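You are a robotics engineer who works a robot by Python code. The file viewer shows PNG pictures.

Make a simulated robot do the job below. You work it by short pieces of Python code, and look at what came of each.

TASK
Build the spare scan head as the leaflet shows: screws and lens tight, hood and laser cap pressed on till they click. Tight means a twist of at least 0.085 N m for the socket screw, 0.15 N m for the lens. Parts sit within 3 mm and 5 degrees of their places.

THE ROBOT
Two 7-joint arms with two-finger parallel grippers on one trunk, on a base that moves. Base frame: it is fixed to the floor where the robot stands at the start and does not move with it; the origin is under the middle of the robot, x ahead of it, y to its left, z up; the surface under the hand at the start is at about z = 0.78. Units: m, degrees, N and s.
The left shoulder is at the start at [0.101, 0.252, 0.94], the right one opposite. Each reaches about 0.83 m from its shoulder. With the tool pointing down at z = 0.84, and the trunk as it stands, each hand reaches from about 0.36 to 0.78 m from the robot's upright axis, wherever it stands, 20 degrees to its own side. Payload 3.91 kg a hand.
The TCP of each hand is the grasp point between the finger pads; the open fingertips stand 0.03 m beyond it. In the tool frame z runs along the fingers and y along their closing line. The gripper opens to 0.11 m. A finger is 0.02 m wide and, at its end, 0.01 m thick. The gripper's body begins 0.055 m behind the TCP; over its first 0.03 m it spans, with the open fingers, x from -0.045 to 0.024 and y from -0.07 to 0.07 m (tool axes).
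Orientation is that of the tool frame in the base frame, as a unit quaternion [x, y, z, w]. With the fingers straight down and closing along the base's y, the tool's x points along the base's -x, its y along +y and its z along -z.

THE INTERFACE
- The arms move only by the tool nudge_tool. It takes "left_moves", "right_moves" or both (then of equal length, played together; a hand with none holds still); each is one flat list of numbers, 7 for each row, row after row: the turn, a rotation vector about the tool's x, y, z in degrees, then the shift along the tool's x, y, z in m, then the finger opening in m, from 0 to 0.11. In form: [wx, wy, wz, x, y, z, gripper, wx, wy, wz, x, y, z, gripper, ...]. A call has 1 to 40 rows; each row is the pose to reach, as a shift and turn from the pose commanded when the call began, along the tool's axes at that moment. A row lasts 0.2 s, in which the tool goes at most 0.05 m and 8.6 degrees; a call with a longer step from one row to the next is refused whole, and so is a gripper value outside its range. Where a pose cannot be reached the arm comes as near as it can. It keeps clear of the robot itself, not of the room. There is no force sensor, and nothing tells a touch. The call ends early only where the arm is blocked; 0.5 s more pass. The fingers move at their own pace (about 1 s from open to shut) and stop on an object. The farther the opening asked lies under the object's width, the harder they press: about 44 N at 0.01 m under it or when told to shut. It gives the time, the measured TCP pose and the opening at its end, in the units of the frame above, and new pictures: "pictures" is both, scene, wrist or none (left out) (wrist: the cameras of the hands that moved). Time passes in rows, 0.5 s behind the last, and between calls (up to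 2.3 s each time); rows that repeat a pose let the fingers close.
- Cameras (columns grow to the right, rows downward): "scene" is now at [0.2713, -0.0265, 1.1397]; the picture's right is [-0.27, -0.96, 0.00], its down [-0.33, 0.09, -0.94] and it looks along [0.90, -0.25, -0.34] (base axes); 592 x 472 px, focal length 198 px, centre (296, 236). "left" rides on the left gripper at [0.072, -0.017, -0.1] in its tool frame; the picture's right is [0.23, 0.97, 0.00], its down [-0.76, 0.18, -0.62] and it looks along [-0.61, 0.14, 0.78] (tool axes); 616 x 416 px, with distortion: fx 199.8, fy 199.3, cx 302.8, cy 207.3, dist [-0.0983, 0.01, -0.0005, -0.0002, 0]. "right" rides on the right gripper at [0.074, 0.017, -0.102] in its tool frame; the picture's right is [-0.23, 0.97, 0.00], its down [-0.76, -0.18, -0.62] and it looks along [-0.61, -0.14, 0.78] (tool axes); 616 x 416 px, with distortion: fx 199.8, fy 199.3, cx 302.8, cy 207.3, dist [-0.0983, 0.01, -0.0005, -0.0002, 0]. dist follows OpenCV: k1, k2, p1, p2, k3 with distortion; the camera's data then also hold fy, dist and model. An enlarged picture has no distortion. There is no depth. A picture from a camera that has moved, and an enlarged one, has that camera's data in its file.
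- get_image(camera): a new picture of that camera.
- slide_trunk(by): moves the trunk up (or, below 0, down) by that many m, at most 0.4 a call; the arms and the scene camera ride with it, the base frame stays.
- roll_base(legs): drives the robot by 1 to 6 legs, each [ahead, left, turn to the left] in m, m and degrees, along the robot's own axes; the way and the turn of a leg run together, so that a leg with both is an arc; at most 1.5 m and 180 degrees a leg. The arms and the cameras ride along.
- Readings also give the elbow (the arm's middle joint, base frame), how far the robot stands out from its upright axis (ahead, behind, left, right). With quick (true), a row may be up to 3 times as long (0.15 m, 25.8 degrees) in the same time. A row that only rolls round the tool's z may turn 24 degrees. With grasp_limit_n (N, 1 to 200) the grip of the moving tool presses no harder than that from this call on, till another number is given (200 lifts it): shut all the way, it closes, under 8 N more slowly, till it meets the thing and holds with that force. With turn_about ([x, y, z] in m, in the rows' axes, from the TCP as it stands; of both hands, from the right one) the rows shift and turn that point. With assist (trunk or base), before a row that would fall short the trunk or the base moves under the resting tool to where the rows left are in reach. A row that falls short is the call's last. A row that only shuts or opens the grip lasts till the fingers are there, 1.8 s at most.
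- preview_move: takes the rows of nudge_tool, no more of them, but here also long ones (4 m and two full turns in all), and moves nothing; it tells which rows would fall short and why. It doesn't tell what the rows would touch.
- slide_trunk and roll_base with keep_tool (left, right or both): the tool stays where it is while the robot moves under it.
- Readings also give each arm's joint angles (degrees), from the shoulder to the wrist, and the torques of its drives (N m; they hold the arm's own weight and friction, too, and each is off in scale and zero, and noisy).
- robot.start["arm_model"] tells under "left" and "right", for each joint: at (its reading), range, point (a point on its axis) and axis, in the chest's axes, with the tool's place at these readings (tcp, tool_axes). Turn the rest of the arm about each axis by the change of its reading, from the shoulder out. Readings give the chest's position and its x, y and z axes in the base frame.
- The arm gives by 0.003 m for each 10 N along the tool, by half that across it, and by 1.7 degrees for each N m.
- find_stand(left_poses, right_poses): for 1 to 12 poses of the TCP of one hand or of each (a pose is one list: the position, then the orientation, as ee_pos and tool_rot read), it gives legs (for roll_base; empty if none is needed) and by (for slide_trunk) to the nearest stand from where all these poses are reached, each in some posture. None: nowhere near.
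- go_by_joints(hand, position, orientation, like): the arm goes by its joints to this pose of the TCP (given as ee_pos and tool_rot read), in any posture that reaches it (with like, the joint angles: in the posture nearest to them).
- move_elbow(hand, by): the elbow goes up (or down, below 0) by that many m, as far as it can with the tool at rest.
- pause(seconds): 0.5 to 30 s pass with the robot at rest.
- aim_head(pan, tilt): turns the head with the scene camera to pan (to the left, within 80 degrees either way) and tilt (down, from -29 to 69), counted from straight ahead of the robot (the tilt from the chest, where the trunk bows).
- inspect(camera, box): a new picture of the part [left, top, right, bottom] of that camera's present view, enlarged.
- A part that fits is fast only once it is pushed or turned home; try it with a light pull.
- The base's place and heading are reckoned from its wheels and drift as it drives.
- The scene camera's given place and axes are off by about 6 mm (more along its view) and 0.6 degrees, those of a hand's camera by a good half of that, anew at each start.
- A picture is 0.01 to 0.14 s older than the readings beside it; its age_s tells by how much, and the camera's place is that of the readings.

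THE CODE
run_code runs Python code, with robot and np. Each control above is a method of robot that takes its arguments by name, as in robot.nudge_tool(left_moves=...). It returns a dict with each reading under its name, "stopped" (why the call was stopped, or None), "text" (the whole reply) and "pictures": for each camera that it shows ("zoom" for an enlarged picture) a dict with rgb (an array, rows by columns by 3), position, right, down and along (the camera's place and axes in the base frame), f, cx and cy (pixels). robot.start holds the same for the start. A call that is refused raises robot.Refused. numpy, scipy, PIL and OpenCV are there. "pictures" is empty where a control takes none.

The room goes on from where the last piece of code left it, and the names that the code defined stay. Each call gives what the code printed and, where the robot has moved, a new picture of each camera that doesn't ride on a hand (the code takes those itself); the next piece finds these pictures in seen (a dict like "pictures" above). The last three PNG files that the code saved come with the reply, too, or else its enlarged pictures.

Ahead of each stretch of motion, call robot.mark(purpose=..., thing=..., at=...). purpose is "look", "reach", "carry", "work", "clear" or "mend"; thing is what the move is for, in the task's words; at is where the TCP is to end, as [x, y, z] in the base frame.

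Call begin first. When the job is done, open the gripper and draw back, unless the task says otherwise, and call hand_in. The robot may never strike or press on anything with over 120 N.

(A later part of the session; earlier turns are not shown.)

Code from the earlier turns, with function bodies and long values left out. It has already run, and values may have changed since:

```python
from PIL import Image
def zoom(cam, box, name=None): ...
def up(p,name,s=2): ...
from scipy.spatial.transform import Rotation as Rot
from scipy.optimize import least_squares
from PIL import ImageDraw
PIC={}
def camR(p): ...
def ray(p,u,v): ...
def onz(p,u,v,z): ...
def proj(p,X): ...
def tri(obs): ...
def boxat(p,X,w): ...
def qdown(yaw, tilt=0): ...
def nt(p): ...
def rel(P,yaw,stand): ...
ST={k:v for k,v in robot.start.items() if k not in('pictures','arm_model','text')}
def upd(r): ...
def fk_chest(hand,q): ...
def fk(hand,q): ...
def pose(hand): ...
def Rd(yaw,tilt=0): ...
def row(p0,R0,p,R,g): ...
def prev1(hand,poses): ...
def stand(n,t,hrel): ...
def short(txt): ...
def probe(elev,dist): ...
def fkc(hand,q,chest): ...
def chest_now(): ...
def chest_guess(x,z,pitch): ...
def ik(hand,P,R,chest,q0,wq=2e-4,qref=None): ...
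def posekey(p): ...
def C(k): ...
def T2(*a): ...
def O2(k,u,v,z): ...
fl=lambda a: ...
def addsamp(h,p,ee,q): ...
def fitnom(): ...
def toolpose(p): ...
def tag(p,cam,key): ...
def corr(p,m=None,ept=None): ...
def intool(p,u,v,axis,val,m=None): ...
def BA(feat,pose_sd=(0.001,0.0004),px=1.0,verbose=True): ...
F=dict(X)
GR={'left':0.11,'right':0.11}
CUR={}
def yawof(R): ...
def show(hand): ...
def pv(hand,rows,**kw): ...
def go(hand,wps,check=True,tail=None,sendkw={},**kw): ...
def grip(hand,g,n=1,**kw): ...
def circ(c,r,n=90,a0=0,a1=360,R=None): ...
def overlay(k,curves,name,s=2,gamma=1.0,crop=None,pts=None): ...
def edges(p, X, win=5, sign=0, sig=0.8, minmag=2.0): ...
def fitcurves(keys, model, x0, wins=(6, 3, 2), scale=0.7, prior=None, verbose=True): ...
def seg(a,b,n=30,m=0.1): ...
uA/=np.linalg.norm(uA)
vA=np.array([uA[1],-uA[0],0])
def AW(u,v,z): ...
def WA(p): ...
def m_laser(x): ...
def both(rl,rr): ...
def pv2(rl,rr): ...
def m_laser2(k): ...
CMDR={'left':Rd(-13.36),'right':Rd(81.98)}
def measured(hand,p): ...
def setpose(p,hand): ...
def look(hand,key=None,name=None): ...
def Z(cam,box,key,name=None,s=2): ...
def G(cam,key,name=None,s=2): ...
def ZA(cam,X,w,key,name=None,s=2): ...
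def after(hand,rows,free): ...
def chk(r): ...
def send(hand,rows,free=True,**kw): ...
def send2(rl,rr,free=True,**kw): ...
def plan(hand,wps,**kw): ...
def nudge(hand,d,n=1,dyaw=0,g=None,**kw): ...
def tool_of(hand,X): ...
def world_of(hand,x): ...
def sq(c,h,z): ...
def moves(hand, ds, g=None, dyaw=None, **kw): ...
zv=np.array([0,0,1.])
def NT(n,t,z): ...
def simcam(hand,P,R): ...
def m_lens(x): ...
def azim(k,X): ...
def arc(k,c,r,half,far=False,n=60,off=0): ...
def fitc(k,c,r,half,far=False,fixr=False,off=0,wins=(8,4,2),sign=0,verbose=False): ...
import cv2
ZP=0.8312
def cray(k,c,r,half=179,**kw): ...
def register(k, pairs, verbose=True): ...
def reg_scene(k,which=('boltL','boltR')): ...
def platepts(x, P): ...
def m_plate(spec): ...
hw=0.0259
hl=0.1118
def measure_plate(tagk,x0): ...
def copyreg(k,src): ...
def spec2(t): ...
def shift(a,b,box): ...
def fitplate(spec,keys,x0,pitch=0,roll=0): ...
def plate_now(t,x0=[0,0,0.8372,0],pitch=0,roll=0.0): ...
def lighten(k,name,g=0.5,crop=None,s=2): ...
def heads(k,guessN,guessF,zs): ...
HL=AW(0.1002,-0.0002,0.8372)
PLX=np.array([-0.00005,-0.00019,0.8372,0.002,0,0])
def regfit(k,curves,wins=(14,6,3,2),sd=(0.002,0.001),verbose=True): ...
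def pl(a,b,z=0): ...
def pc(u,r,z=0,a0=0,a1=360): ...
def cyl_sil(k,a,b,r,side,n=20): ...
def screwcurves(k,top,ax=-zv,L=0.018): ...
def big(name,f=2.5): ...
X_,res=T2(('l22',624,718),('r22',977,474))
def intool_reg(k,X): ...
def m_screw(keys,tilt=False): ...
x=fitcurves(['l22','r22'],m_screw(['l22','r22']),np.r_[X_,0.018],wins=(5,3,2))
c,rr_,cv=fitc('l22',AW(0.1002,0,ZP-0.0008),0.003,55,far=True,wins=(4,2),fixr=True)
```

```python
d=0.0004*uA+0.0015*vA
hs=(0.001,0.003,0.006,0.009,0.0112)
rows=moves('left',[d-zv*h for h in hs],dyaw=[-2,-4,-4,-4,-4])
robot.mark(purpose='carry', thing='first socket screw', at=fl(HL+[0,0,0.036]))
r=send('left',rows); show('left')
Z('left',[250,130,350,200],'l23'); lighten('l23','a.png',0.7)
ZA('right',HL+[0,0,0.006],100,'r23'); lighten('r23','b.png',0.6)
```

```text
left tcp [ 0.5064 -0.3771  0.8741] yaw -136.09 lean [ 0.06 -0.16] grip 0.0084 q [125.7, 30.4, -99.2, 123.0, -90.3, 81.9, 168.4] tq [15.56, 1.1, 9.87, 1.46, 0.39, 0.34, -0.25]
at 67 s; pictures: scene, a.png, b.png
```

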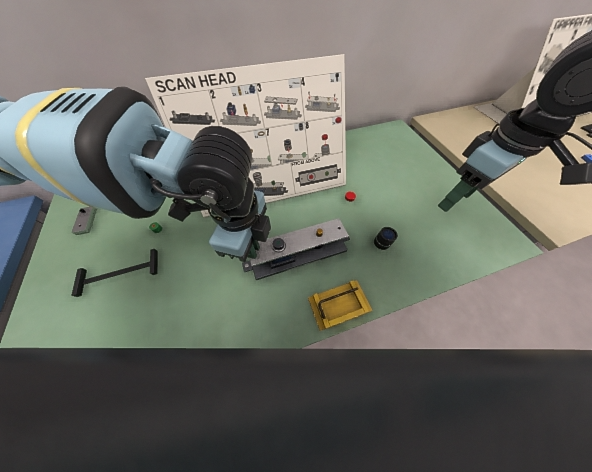

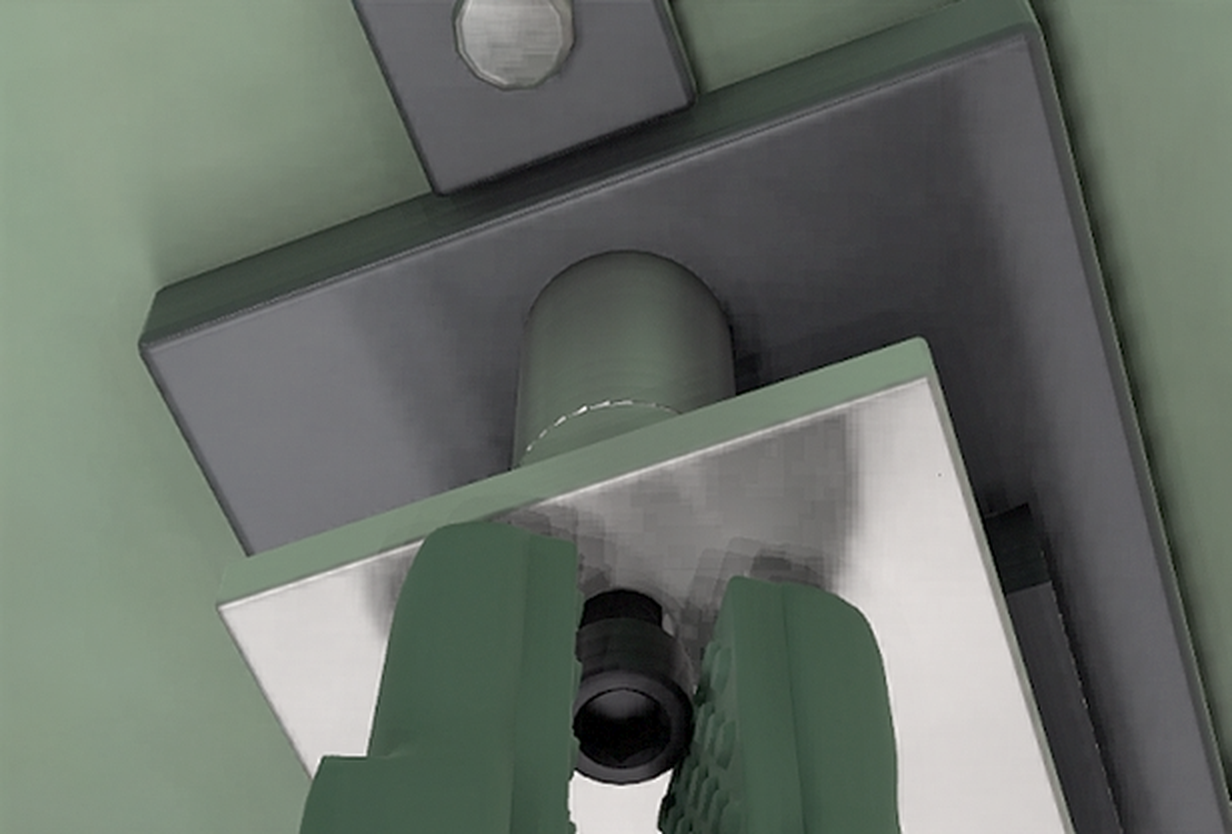

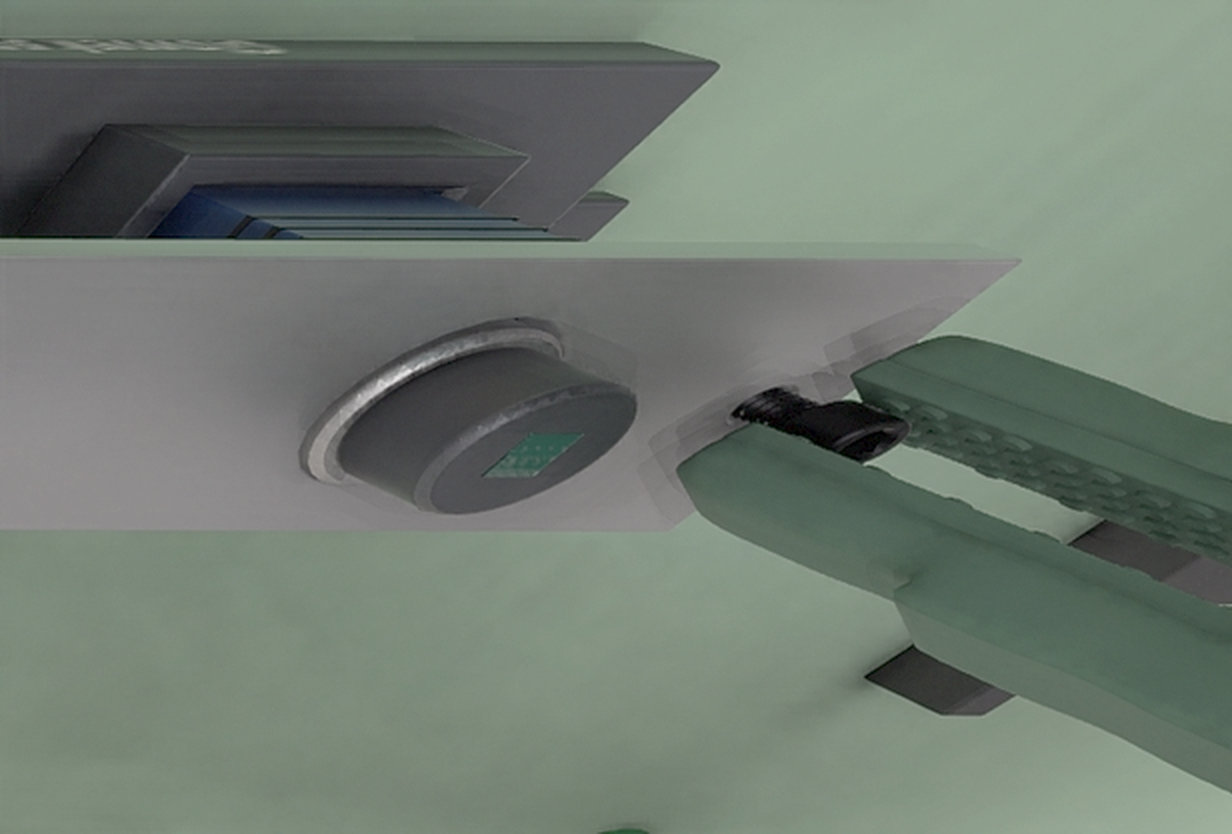

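```python
def hulls(k,hand,g=None,pad=0.001):
    cp=C(k); e,R=CUR[hand]; g=ST[hand+'_grip_width'] if g is None else g; out=[]
    def bx(xs,ys,zs): return np.array([[x,y,z] for x in xs for y in ys for z in zs])
    B=[]
    for s in(-1,1):
        B.append(bx((-0.011-pad,0.011+pad),(s*(g/2-0.0005-pad),s*(g/2+0.012+pad)),(0.005,0.0305+pad)))
        B.append(bx((-0.015-pad,0.015+pad),(s*(g/2-0.0005-pad),s*(g/2+0.018+pad)),(-0.055,0.007)))
    if PIC[k]['cam']!=hand:
        B.append(bx((-0.03,0.03),(-0.07,0.07),(-0.13,-0.053))); B.append(bx((-0.05,0),(-0.025,0.025),(-0.13,-0.053)))
        sy=-1 if hand=='left' else 1
        B.append(bx((0.05,0.105),(sy*-0.008,sy*0.045),(-0.14,-0.085)))
    else: B.append(bx((-0.02,0.025),(-0.06,0.06),(-0.06,-0.053)))
    for b in B:
        uv=proj(cp,e+R.apply(b)); out.append(cv2.convexHull(uv.astype(np.float32)))
    return out
def visible(k,X,hand='left'):
    H=hulls(k,hand); uv=proj(C(k),X)
    return np.array([all(cv2.pointPolygonTest(h,(float(u),float(v)),False)<0 for h in H) for u,v in uv])
def vis_runs(k,curves,hand='left',minlen=5):
    out=[]
    for X in curves:
        v=visible(k,X,hand); i=0
        while i<len(v):
            j=i
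            while j<len(v) and v[j]: j+=1
            if j-i>=minlen: out.append(X[i:j])
            i=j+1
    return out
def plate_edges(s):
    return [pl((s*hl,hw),(s*hl,-hw)),pl((s*hl,hw),(s*0.06,hw)),pl((s*hl,-hw),(s*0.06,-hw))]
def m_head(keys):
    def m(x):
        out=[]
        for k in keys:
            a=azim(k,x[:3]); out.append((k,circ(x[:3]-zv*0.0004,0.0048,30,a+135,a+225),0))
        return out
    return m
register('l23',[((218,606),platepts(PLX,[hl,-hw,0])),((931,378),platepts(PLX,[hl,hw,0]))])
regfit('l23',vis_runs('l23',plate_edges(1)),wins=(4,2)); copyreg('r23','r22')
print('r shift',shift(PIC['r22']['rgb'],PIC['r23']['rgb'],(130,120,330,262)))
x=fitcurves(['l23','r23'],m_head(['l23','r23']),AW(0.0995,-0.0003,0.849),wins=(6,3,2))
print('head',WA(x)*1000,'tool',intool_reg('l23',x)*1000,'tcp',WA(toolpose(PIC['l23'])[0])*1000)
for k,nm,cr,f in (('l23','a.png',(420,420,860,830),2),('r23','b.png',(650,320,1050,540),3)):
    overlay(k,screwcurves(k,x)+[pc(0.1002,0.0039)],nm,gamma=0.6,crop=cr); big(nm,f)
```

```text
reg l23 [-1.35 -1.12  0.43] [-0.012  0.035  0.034] res mm 0.13
regfit l23 [-0.42  0.04  0.04] [0.    0.001 0.001] med 0.08
r shift (array([0.57, 0.14], dtype=float32), 0.992)
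fit [ 0.504  -0.3785  0.8495] n 60 median |r| 0.13 inliers 0.85
head [100.1198  -0.725  849.5445] tool [-0.5494 -0.2154 25.0693] tcp [100.5385  -0.2742 874.6132]
at 67 s; pictures: a.png, b.png
```

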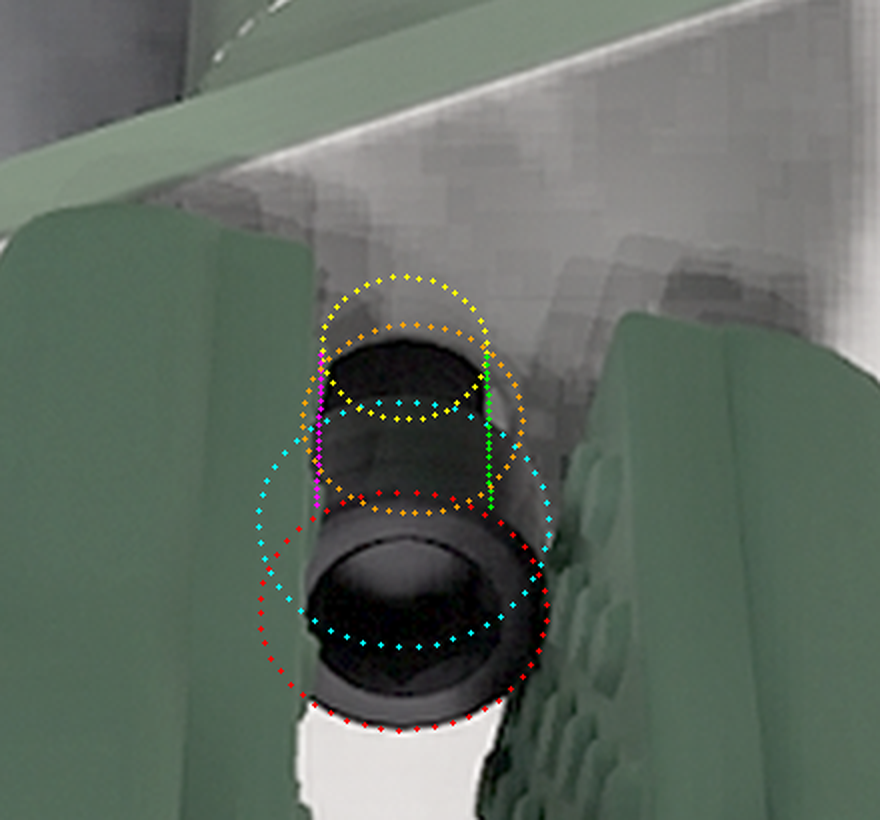

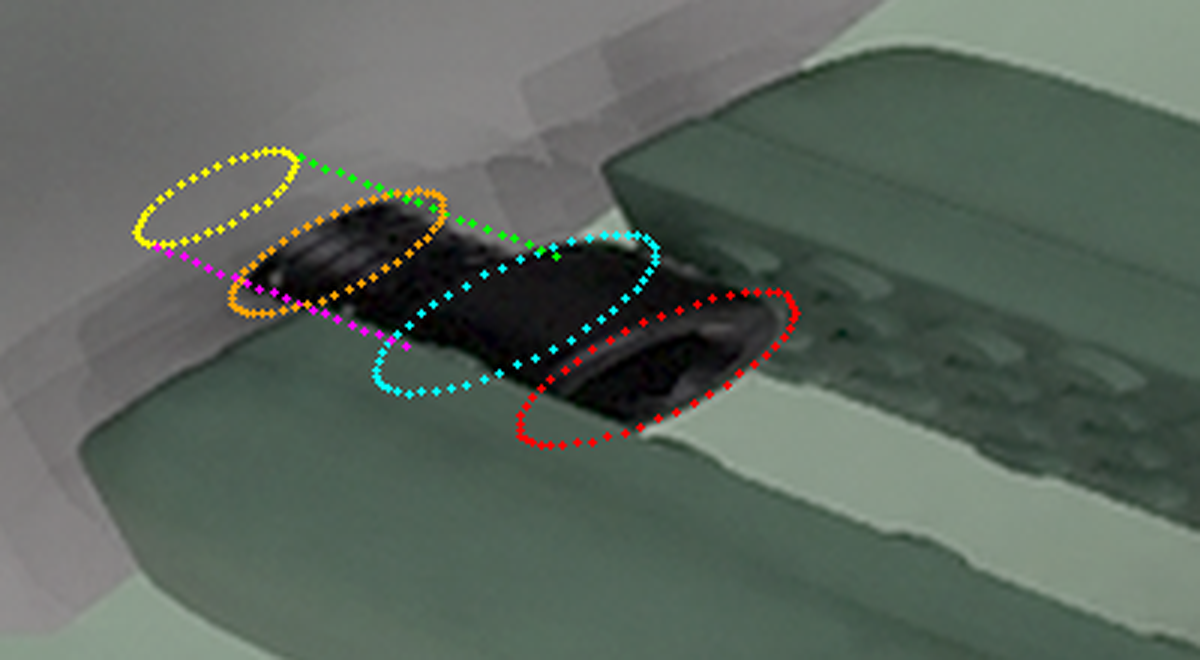

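```python
def stroke_rows(hand,total,step,dz0,pitch,lat=np.zeros(3),g=0.0):
    n=int(np.ceil(total/step)); s=CMDR[hand].inv().apply(lat); rows=[]
    for i in range(n):
        a=total*(i+1)/n; f=min(1,(i+1)/2)
        rows.append([0,0,a,s[0]*f,s[1]*f,dz0*f+pitch*a/360,g])
    return np.array(rows)
rows=stroke_rows('left',328,8.3,0.0012,0.001,lat=0.0001*uA+0.0004*vA)
ta=[-0.0005,-0.0002,0.03]
t=pv('left',rows,turn_about=ta); print(len(rows),t)
if 'every row' in t:
    robot.mark(purpose='work', thing='first socket screw', at=fl(HL+[0,0,0.031]))
    r=send('left',rows,free=False,turn_about=ta); show('left')
    Z('left',[250,130,350,200],'l24'); lighten('l24','a.png',0.7)
    ZA('right',HL+[0,0,0.006],100,'r24'); lighten('r24','b.png',0.6)
```

```text
40 every row is in reach
left tcp [ 0.5066 -0.3781  0.8721] yaw -104.17 lean [ 0.26 -0.24] grip 0.0083 q [125.1, 30.1, -100.0, 122.7, -91.1, 81.4, -159.6] tq [15.11, 1.59, 9.91, 2.41, 0.75, 0.25, -0.25]
at 75 s; pictures: scene, a.png, b.png
```

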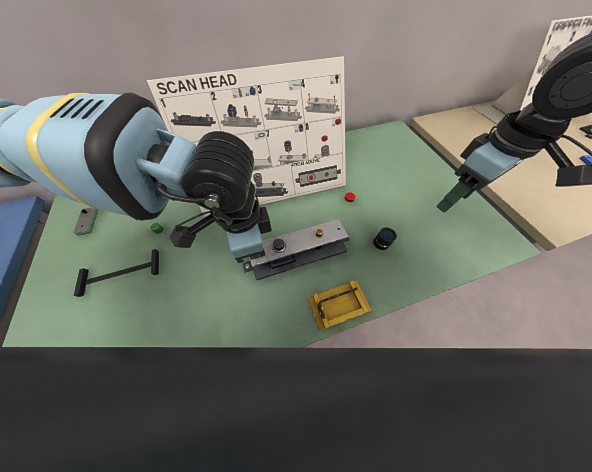

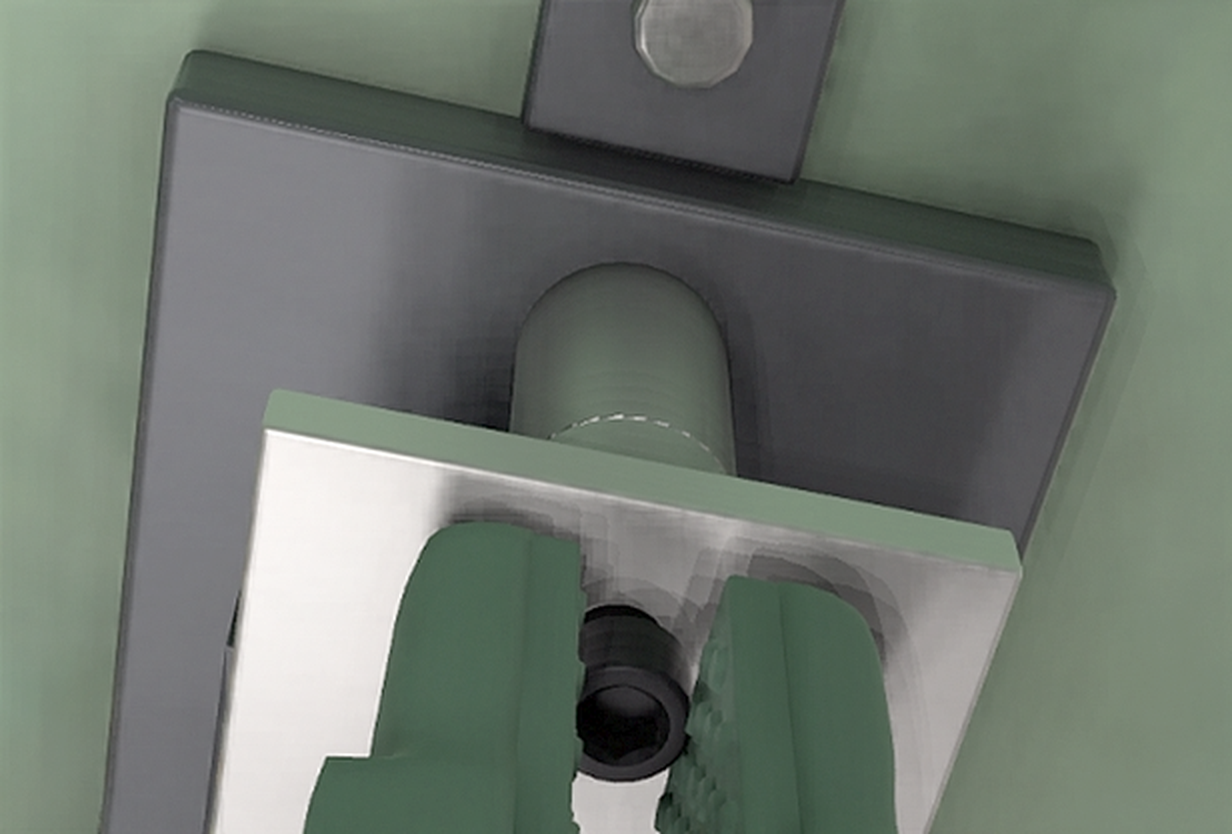

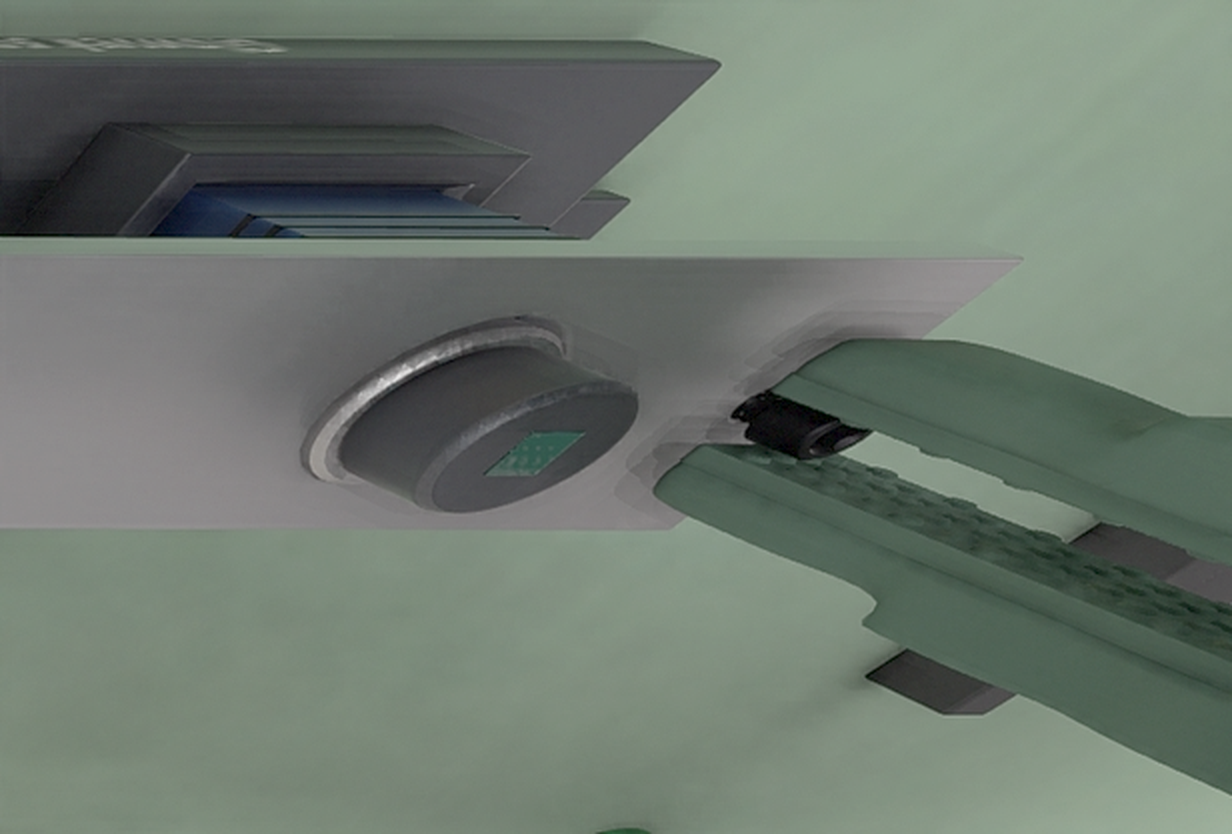

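```python
def meas_screw(t,s,z0,take=True,show_=True,guess=None):
    l,r_='l'+t,'r'+t; H=AW(s*0.1002,0,0.8372)
    if take:
        Z('left',[250,130,350,200],l); ZA('right',H+[0,0,0.006],100,r_)
    if guess is not None: PIC[l]['position']=PIC[l]['position']+guess
    regfit(l,vis_runs(l,plate_edges(s)),wins=(18,8,4,2))
    copyreg(r_,'r22' if s>0 else 'r14')
    cv=[pl((s*hl,hw),(s*hl,-hw)),pl((s*hl,-hw),(s*0.04,-hw)),pl((s*hl,hw),(s*0.04,hw))]
    regfit(r_,vis_runs(r_,cv),wins=(4,2),sd=(0.0005,0.0005))
    def m(x):
        out=[]
        for k in (l,r_):
            a=azim(k,x[:3])
            for X,rad,dz in [((a+130,a+230),0.0048,0.0004)]:
                out.append((k,circ(x[:3]-zv*dz,rad,30,*X),0))
        return out
    best=None
    x=fitcurves([l,r_],m,AW(s*0.1002,0,z0),wins=(7,4,2))
    e,R=toolpose(PIC[l])
    print('head',(WA(x)*1000).round(2),'gap under head mm',round((x[2]-0.006-0.8372)*1000,2),'tool',(intool_reg(l,x)*1000).round(2),'tcp',(WA(e)*1000).round(2))
    if show_:
        ims=[]
        for k,w in ((l,220),(r_,170)):
            overlay(k,screwcurves(k,x)[:2],'_t.png',gamma=0.55); c=2*proj(C(k),x-zv*0.003)[0]
            ims.append(Image.open('_t.png').crop((int(c[0]-w/2),int(c[1]-w/2),int(c[0]+w/2),int(c[1]+w/2))).resize((560,560),Image.LANCZOS))
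        im=Image.new('RGB',(1120,560)); im.paste(ims[0],(0,0)); im.paste(ims[1],(560,0)); im.save('a.png')
    return x,e
x,e=meas_screw('24',1,0.846,take=False,guess=np.array([-0.0015,-0.0005,0.0004]))
```

```text
regfit l24 [-0.25  0.07 -0.86] [0.002 0.004 0.011] med 0.3
regfit r24 [ 0.15 -0.14 -0.05] [-0.004 -0.002 -0.004] med 0.09
fit [ 0.5046 -0.3789  0.8466] n 55 median |r| 0.1 inliers 0.98
head [ 99.87  -0.13 846.63] gap under head mm 3.43 tool [-0.32 -0.31 25.01] tcp [100.26   0.06 871.63]
at 75 s; pictures: _t.png, a.png
```

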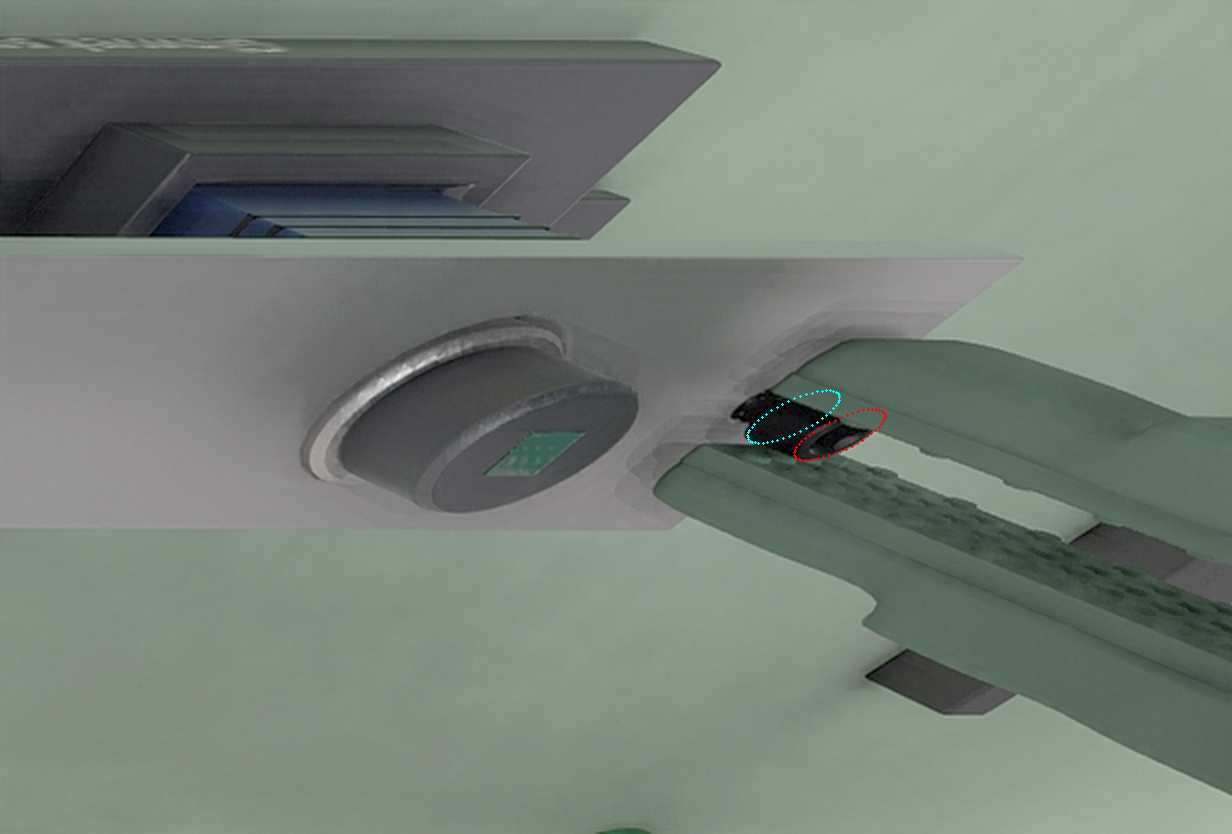

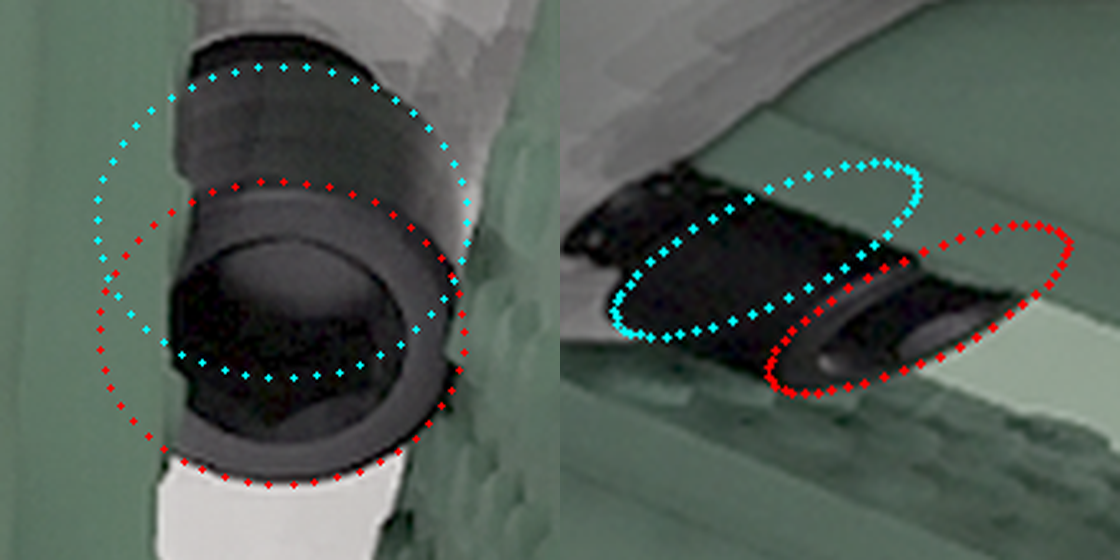

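```python
def overlay(k,curves,name,s=2,gamma=1.0,crop=None,pts=None):
    p=C(k); rgb=(255*(p['rgb']/255.)**gamma).astype(np.uint8)
    im=Image.fromarray(rgb).resize((rgb.shape[1]*s,rgb.shape[0]*s),Image.LANCZOS); d=ImageDraw.Draw(im)
    cols=['red','cyan','yellow','magenta','lime','orange','white']
    for i,cv in enumerate(curves):
        for u,v in proj(p,cv)*s: d.ellipse([u-1,v-1,u+1,v+1],fill=cols[i%7])
    if crop: im=im.crop(crop)
    if name: im.save(name)
    return im
def meas_screw(t,s,z0,take=True,show_=True,guess=None):
    l,r_='l'+t,'r'+t; H=AW(s*0.1002,0,0.8372)
    if take:
        Z('left',[250,130,350,200],l); ZA('right',H+[0,0,0.006],100,r_)
    PIC[l]['position']=PIC[l]['position']+(GUESS[s] if guess is None else guess)
    regfit(l,vis_runs(l,plate_edges(s)),wins=(18,8,4,2))
    copyreg(r_,'r22' if s>0 else 'r14')
    cv=[pl((s*hl,hw),(s*hl,-hw)),pl((s*hl,-hw),(s*0.04,-hw)),pl((s*hl,hw),(s*0.04,hw))]
    regfit(r_,vis_runs(r_,cv),wins=(4,2),sd=(0.0005,0.0005))
    def m(x):
        return [(k,circ(x[:3]-zv*0.0004,0.0048,30,azim(k,x[:3])+130,azim(k,x[:3])+230),0) for k in (l,r_)]
    x=fitcurves([l,r_],m,AW(s*0.1002,0,z0),wins=(7,4,2))
    e,R=toolpose(PIC[l])
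    print('head',(WA(x)*1000).round(2),'gap under head mm',round((x[2]-0.006-0.8372)*1000,2),'tool',(intool_reg(l,x)*1000).round(2),'tcp',(WA(e)*1000).round(2))
    if show_:
        im=Image.new('RGB',(1120,560))
        for i,(k,w) in enumerate(((l,240),(r_,200))):
            c=2*proj(C(k),x-zv*0.003)[0]
            im.paste(overlay(k,[cv_[::2] for cv_ in screwcurves(k,x)[:2]],None,gamma=0.55).crop((int(c[0]-w/2),int(c[1]-w/2),int(c[0]+w/2),int(c[1]+w/2))).resize((560,560),Image.LANCZOS),(560*i,0))
        im.save('a.png')
    return x,e
GUESS={1:np.array([-0.0015,-0.0005,0.0]),-1:np.zeros(3)}
def roll_rows(total,g,step=23):
    n=int(np.ceil(abs(total)/step))+1; w=np.ones(n); w[0]=w[-1]=0.5; a=np.cumsum(w)/w.sum()*total
    return np.array([[0,0,x,0,0,0,g] for x in a])
rows=np.vstack([[0,0,0,0,0,0,0.017],roll_rows(-326,0.017)])
print(pv('left',rows))
robot.mark(purpose='work', thing='first socket screw', at=fl(HL+[0,0,0.034]))
r=send('left',rows,free=False); show('left')
x,e=meas_screw('25',1,0.8466)
```

```text
every row is in reach
left tcp [ 0.507  -0.3778  0.8722] yaw -137.81 lean [ 0.06 -0.12] grip 0.0174 q [124.6, 30.3, -99.2, 122.5, -91.1, 82.0, 166.3] tq [15.7, 1.11, 10.47, 1.22, 0.15, 0.29, -0.17]
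regfit l25 [-0.01 -0.16  0.08] [-0.001 -0.001 -0.002] med 0.12
regfit r25 [-0.08  0.03  0.05] [ 0.001 -0.     0.003] med 0.11
fit [ 0.5042 -0.3788  0.8467] n 60 median |r| 0.16 inliers 0.93
head [ 99.83  -0.54 846.74] gap under head mm 3.54 tool [-1.21 -0.66 25.5 ] tcp [100.5    0.65 872.24]
at 79 s; pictures: scene, a.png
```

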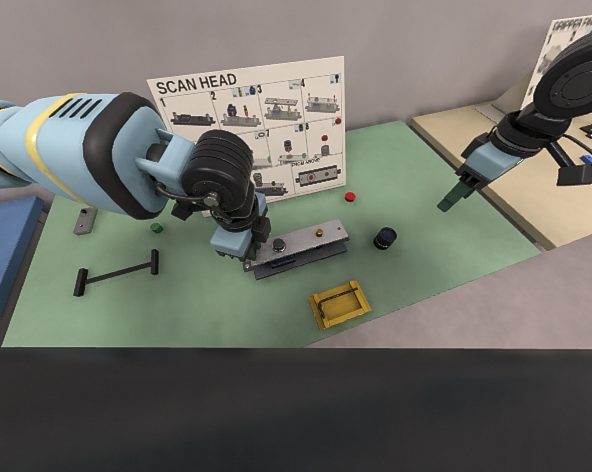

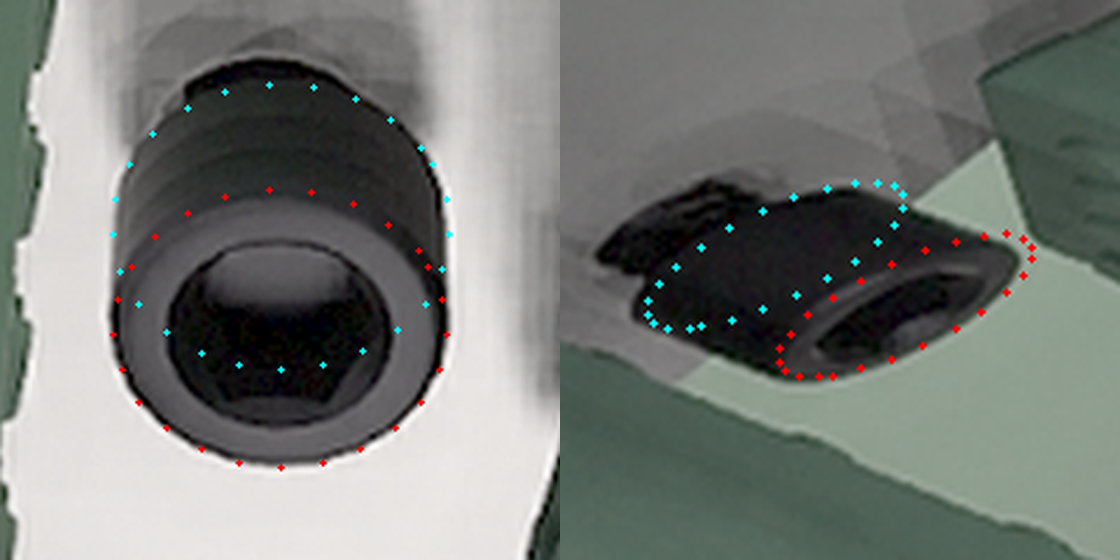

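```python
def turn_stroke(hand,total,pre,dz,step=20,limit=None,g0=None):
    # pre: tool shift before closing; then shut, then roll while sinking dz
    g0=GR[hand] if g0 is None else g0
    rows=[]
    if np.linalg.norm(pre)>0.00005: rows+=[[0,0,0,*pre,g0]]
    rows+=[[0,0,0,*pre,0.0]]
    R_=roll_rows(total,0.0,step); R_[:,3:6]=pre; R_[:,5]+=dz*R_[:,2]/total
    rows=np.vstack([rows,R_]); kw={} if limit is None else {'grasp_limit_n':limit}
    t=pv(hand,rows)
    if 'every row' not in t: print('NOT SENT',t); return
    r=send(hand,rows,free=False,**kw); show(hand); return r
try:
    r=turn_stroke('left',326,np.array([-0.0009,-0.0003,0.0006]),0.0011,limit=25)
    x,e=meas_screw('26',1,0.8455)
except robot.Refused as ex: print('refused',ex)
```

```text
left tcp [ 0.5062 -0.378   0.8709] yaw -104.18 lean [ 0.07 -0.48] grip 0.0086 q [126.1, 30.2, -100.6, 122.9, -90.7, 80.5, -159.6] tq [15.33, 1.43, 9.25, 2.71, 1.39, 0.77, -0.22]
regfit l26 [ 0.02 -0.41  0.03] [-0.     0.002  0.006] med 0.13
regfit r26 [ 0.05 -0.26 -0.42] [-0.013  0.004 -0.003] med 0.21
fit [ 0.5045 -0.3788  0.8458] n 54 median |r| 0.13 inliers 0.94
head [ 99.94  -0.17 845.84] gap under head mm 2.64 tool [ 0.24 -0.31 25.05] tcp [ 99.9    0.05 870.89]
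at 84 s; pictures: scene, a.png
```

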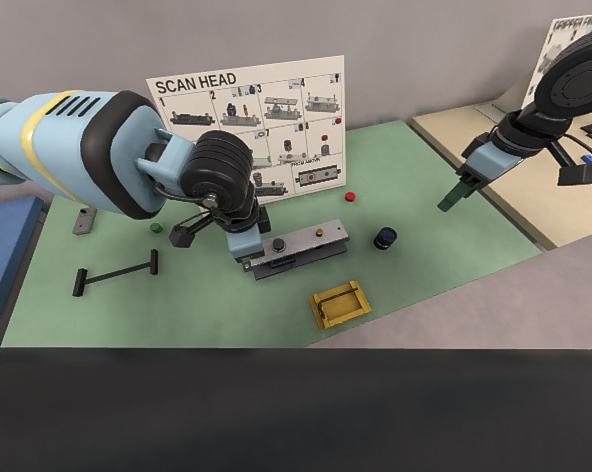

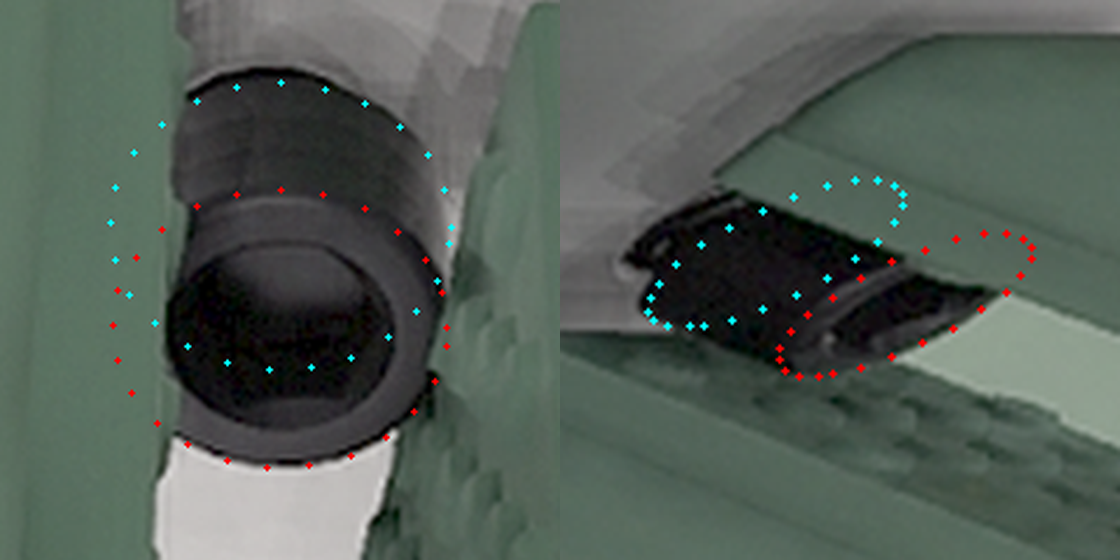

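```python
def wind_back(hand,total,g):
    rows=np.vstack([[0,0,0,0,0,0,g],roll_rows(-total,g)])
    t=pv(hand,rows)
    if 'every row' not in t: print('NOT SENT',t); return
    r=send(hand,rows,free=False); show(hand); return r
def centre_shift(t,x,ztop=0.0249):
    q=intool_reg('l'+t,x); pre=np.array([q[0],q[1]+0.0003,q[2]-ztop]); print('pre',pre*1000); assert np.abs(pre).max()<0.003; return pre
zg=x[2]
for t in ('27','28'):
    wind_back('left',326,0.017)
    x,e=meas_screw(t,1,zg,show_=False); pre=centre_shift(t,x)
    turn_stroke('left',326,pre,0.0009)
    zg=x[2]-0.0009
x,e=meas_screw('29',1,zg)
```

```text
left tcp [ 0.5056 -0.3761  0.87  ] yaw -137.85 lean [ 0.18 -0.17] grip 0.0166 q [125.0, 30.4, -99.1, 123.3, -91.1, 82.2, 166.9] tq [15.43, 1.6, 10.38, 1.39, 0.13, 0.24, -0.24]
regfit l27 [-0.73 -0.55  0.38] [-0.001  0.001  0.   ] med 0.07
regfit r27 [-0.09 -0.02  0.  ] [-0.001  0.     0.002] med 0.19
fit [ 0.5043 -0.3788  0.8457] n 60 median |r| 0.15 inliers 0.95
head [ 99.86  -0.4  845.74] gap under head mm 2.54 tool [-0.47  1.77 24.68] tcp [101.3   -1.68 870.41]
pre [-0.4713  2.0653 -0.2232]
left tcp [ 0.5058 -0.3784  0.868 ] yaw -104.24 lean [0.08 0.13] grip 0.0087 q [126.4, 29.8, -99.9, 122.5, -89.9, 81.5, -159.9] tq [16.94, 2.06, 11.69, 0.94, -0.11, 0.16, -0.22]
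left tcp [ 0.5062 -0.3788  0.8694] yaw -137.97 lean [ 0.19 -0.19] grip 0.0165 q [126.9, 29.9, -99.8, 122.8, -89.8, 81.4, 166.7] tq [15.79, 1.45, 10.42, 0.63, 0.27, 0.31, -0.25]
regfit l28 [-0.76 -0.68  0.44] [-0.002  0.002  0.001] med 0.09
regfit r28 [-0.06 -0.04 -0.05] [-0.002  0.001  0.001] med 0.19
fit [ 0.5042 -0.3788  0.8448] n 60 median |r| 0.18 inliers 0.93
head [ 99.85  -0.48 844.78] gap under head mm 1.58 tool [ 0.99 -0.81 25.06] tcp [ 98.64  -0.47 869.84]
pre [ 0.9903 -0.5085  0.1629]
left tcp [ 0.5066 -0.3778  0.8685] yaw -104.33 lean [-0.2   0.08] grip 0.0087 q [125.6, 30.2, -99.6, 122.4, -90.2, 81.6, -160.3] tq [15.82, 1.22, 10.12, -0.14, -0.51, 0.24, -0.21]
regfit l29 [-0.18 -0.76  0.24] [-0.001  0.     0.003] med 0.14
regfit r29 [-0.32  0.05 -0.11] [-0.002  0.004  0.007] med 0.18
fit [ 0.5045 -0.3789  0.8439] n 55 median |r| 0.09 inliers 0.91
head [ 99.81  -0.14 843.9 ] gap under head mm 0.7 tool [ 0.04 -0.33 24.82] tcp [ 99.75   0.28 868.72]
at 101 s; pictures: scene, a.png
```

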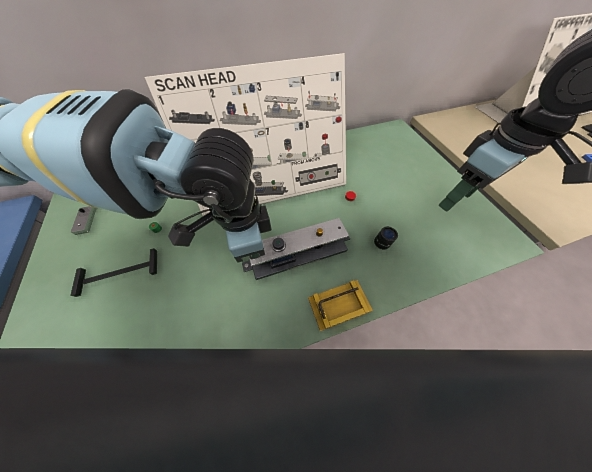

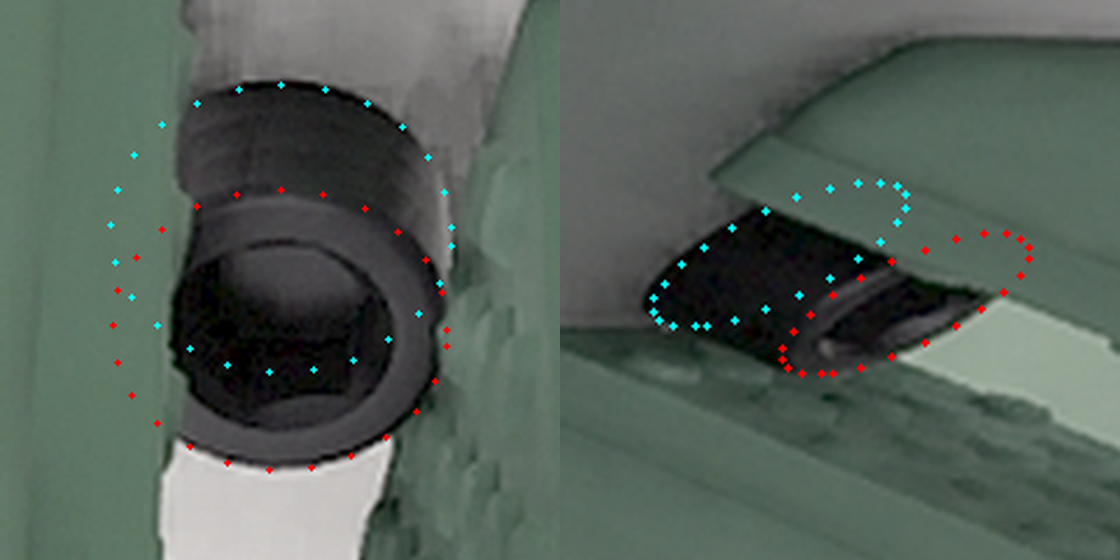

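```python
S2pos=np.array([0.8361,-0.0334,0])+np.r_[(F['scrF']-F['scrN'])[:2],0]
e=CUR['left'][0]; GR['left']=0.02
rl=plan('left',[(e+[0,0,0.04],None,0.022,0.02),(S2pos+[0,0,0.895],62,0.026,0.045),(S2pos+[0,0,0.846],None,0.026,0.02)],rad=0.02,w=8.3)
rl=np.vstack([[0,0,0,0,0,0,0.02],rl]); t=pv('left',rl); print(len(rl),t)
if 'every row' in t:
    robot.mark(purpose='clear', thing='first socket screw', at=fl(e+[0,0,0.04]))
    r=send('left',rl[:1],free=False)
    robot.mark(purpose='reach', thing='second socket screw', at=fl(S2pos+[0,0,0.827]))
    r=send('left',rl[1:]); show('left')
    Z('left',[255,135,395,225],'l30'); lighten('l30','a.png',0.7)
    ZA('scene',AW(0,0,0.84),125,'s30','b.png')
```

```text
26 every row is in reach
left tcp [ 0.8765 -0.0483  0.8455] yaw 61.91 lean [-0.07  0.06] grip 0.026 q [123.4, 67.4, -102.9, 70.3, -85.4, 80.4, -83.6] tq [15.17, 1.39, 10.12, 0.69, 0.15, 0.12, -0.2]
at 107 s; pictures: scene, a.png, b.png
```

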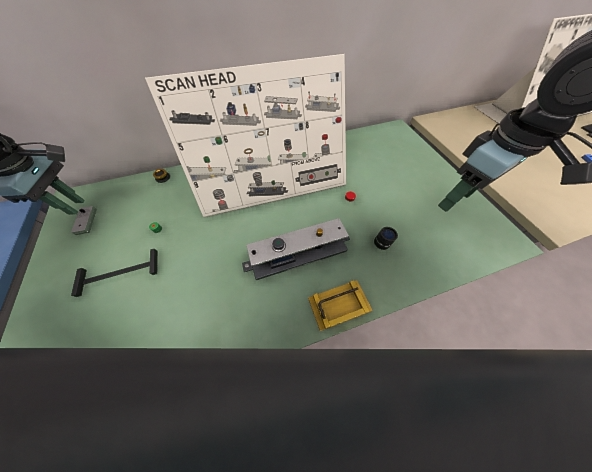

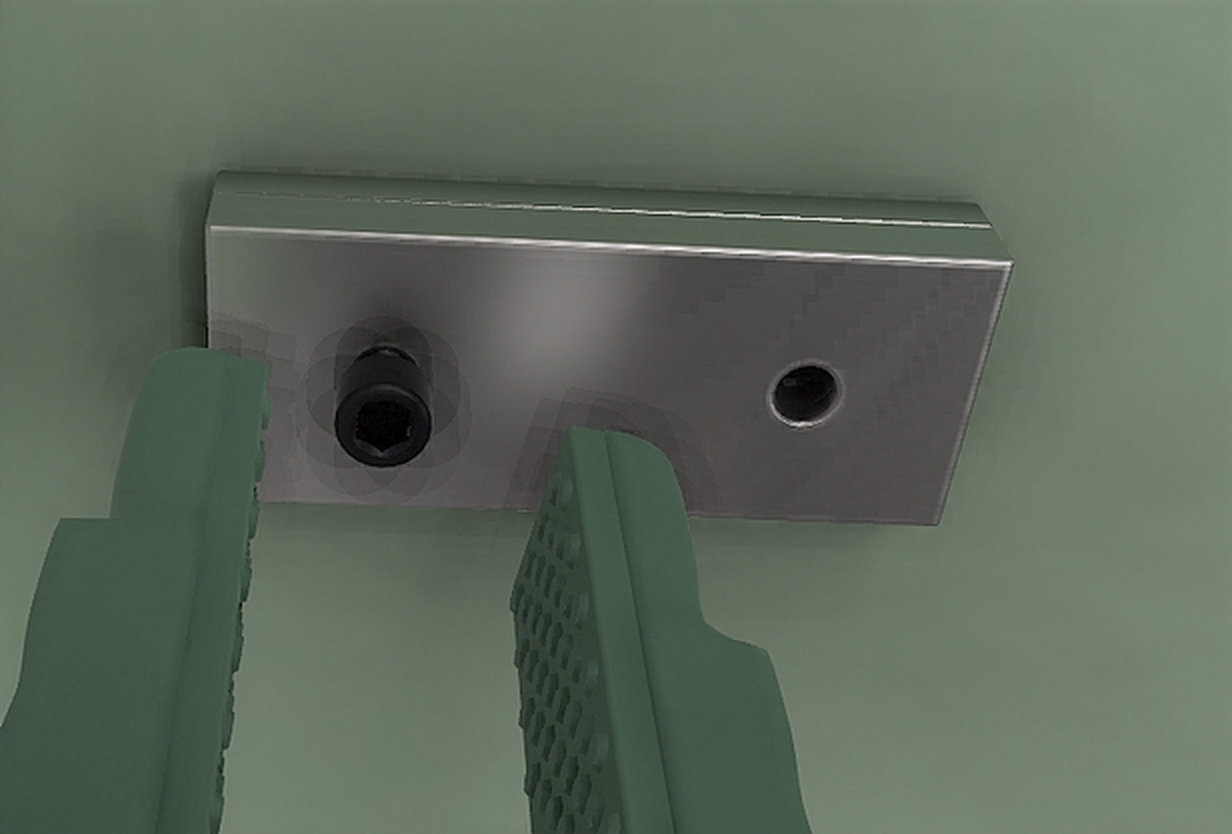

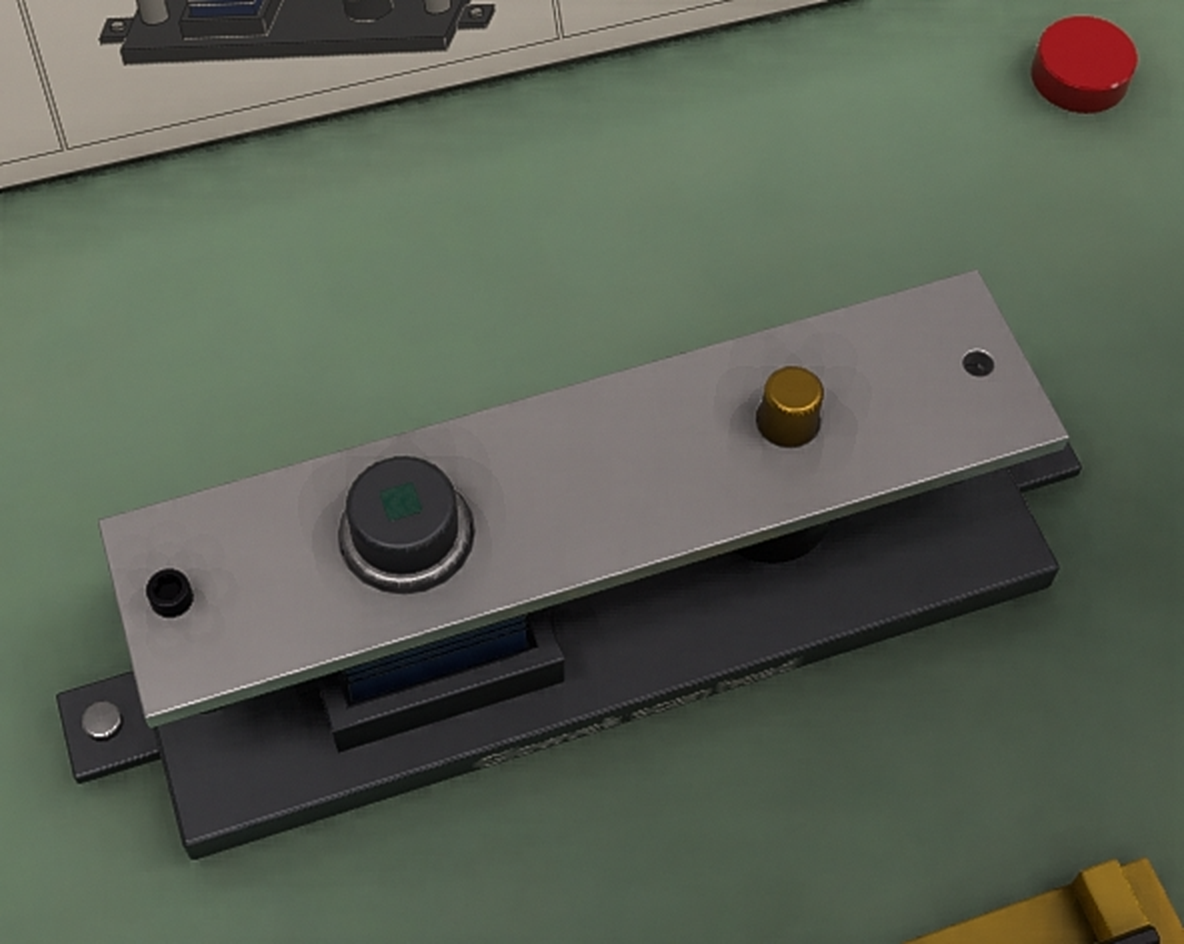

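```python
def screw_in_holder(k,head,c1,c2):
    L=lambda z:np.linalg.norm(O2(k,*c1,z)-O2(k,*c2,z))
    zb=0.7932+(0.0796-L(0.7932))/(L(0.7942)-L(0.7932))*0.001
    c,r_,cv=fitc(k,np.r_[O2(k,*head,zb+0.0093)[:2],zb+0.0089],0.0048,85,far=True,wins=(6,3,2))
    q=tool_of('left',c+zv*0.0004); print('block z',zb,'head top in tool',q*1000,r_); return q
q=screw_in_holder('l30',(383,425),(206,227),(1014,263))
s=np.array([q[0],q[1]+0.0003,q[2]-0.0247])
rows=np.array([[0,0,0,s[0],s[1],s[2]*f,g] for f,g in [(0.25,0.025),(0.6,0.023),(0.88,0.021),(1,0.02)]])
r=send('left',rows); show('left')
Z('left',[255,150,395,240],'l31'); lighten('l31','a.png',0.7)
```

```text
block z 0.7938015907374241 head top in tool [-1.5615 -1.3523 42.4113] 0.0047976437249291175
left tcp [ 0.8783 -0.0473  0.8287] yaw 62.03 lean [-0.15  0.04] grip 0.0202 q [121.2, 66.8, -103.0, 68.8, -85.2, 78.3, -84.3] tq [15.27, 2.08, 9.99, 0.67, 0.19, 0.18, -0.15]
at 109 s; pictures: scene, a.png
```

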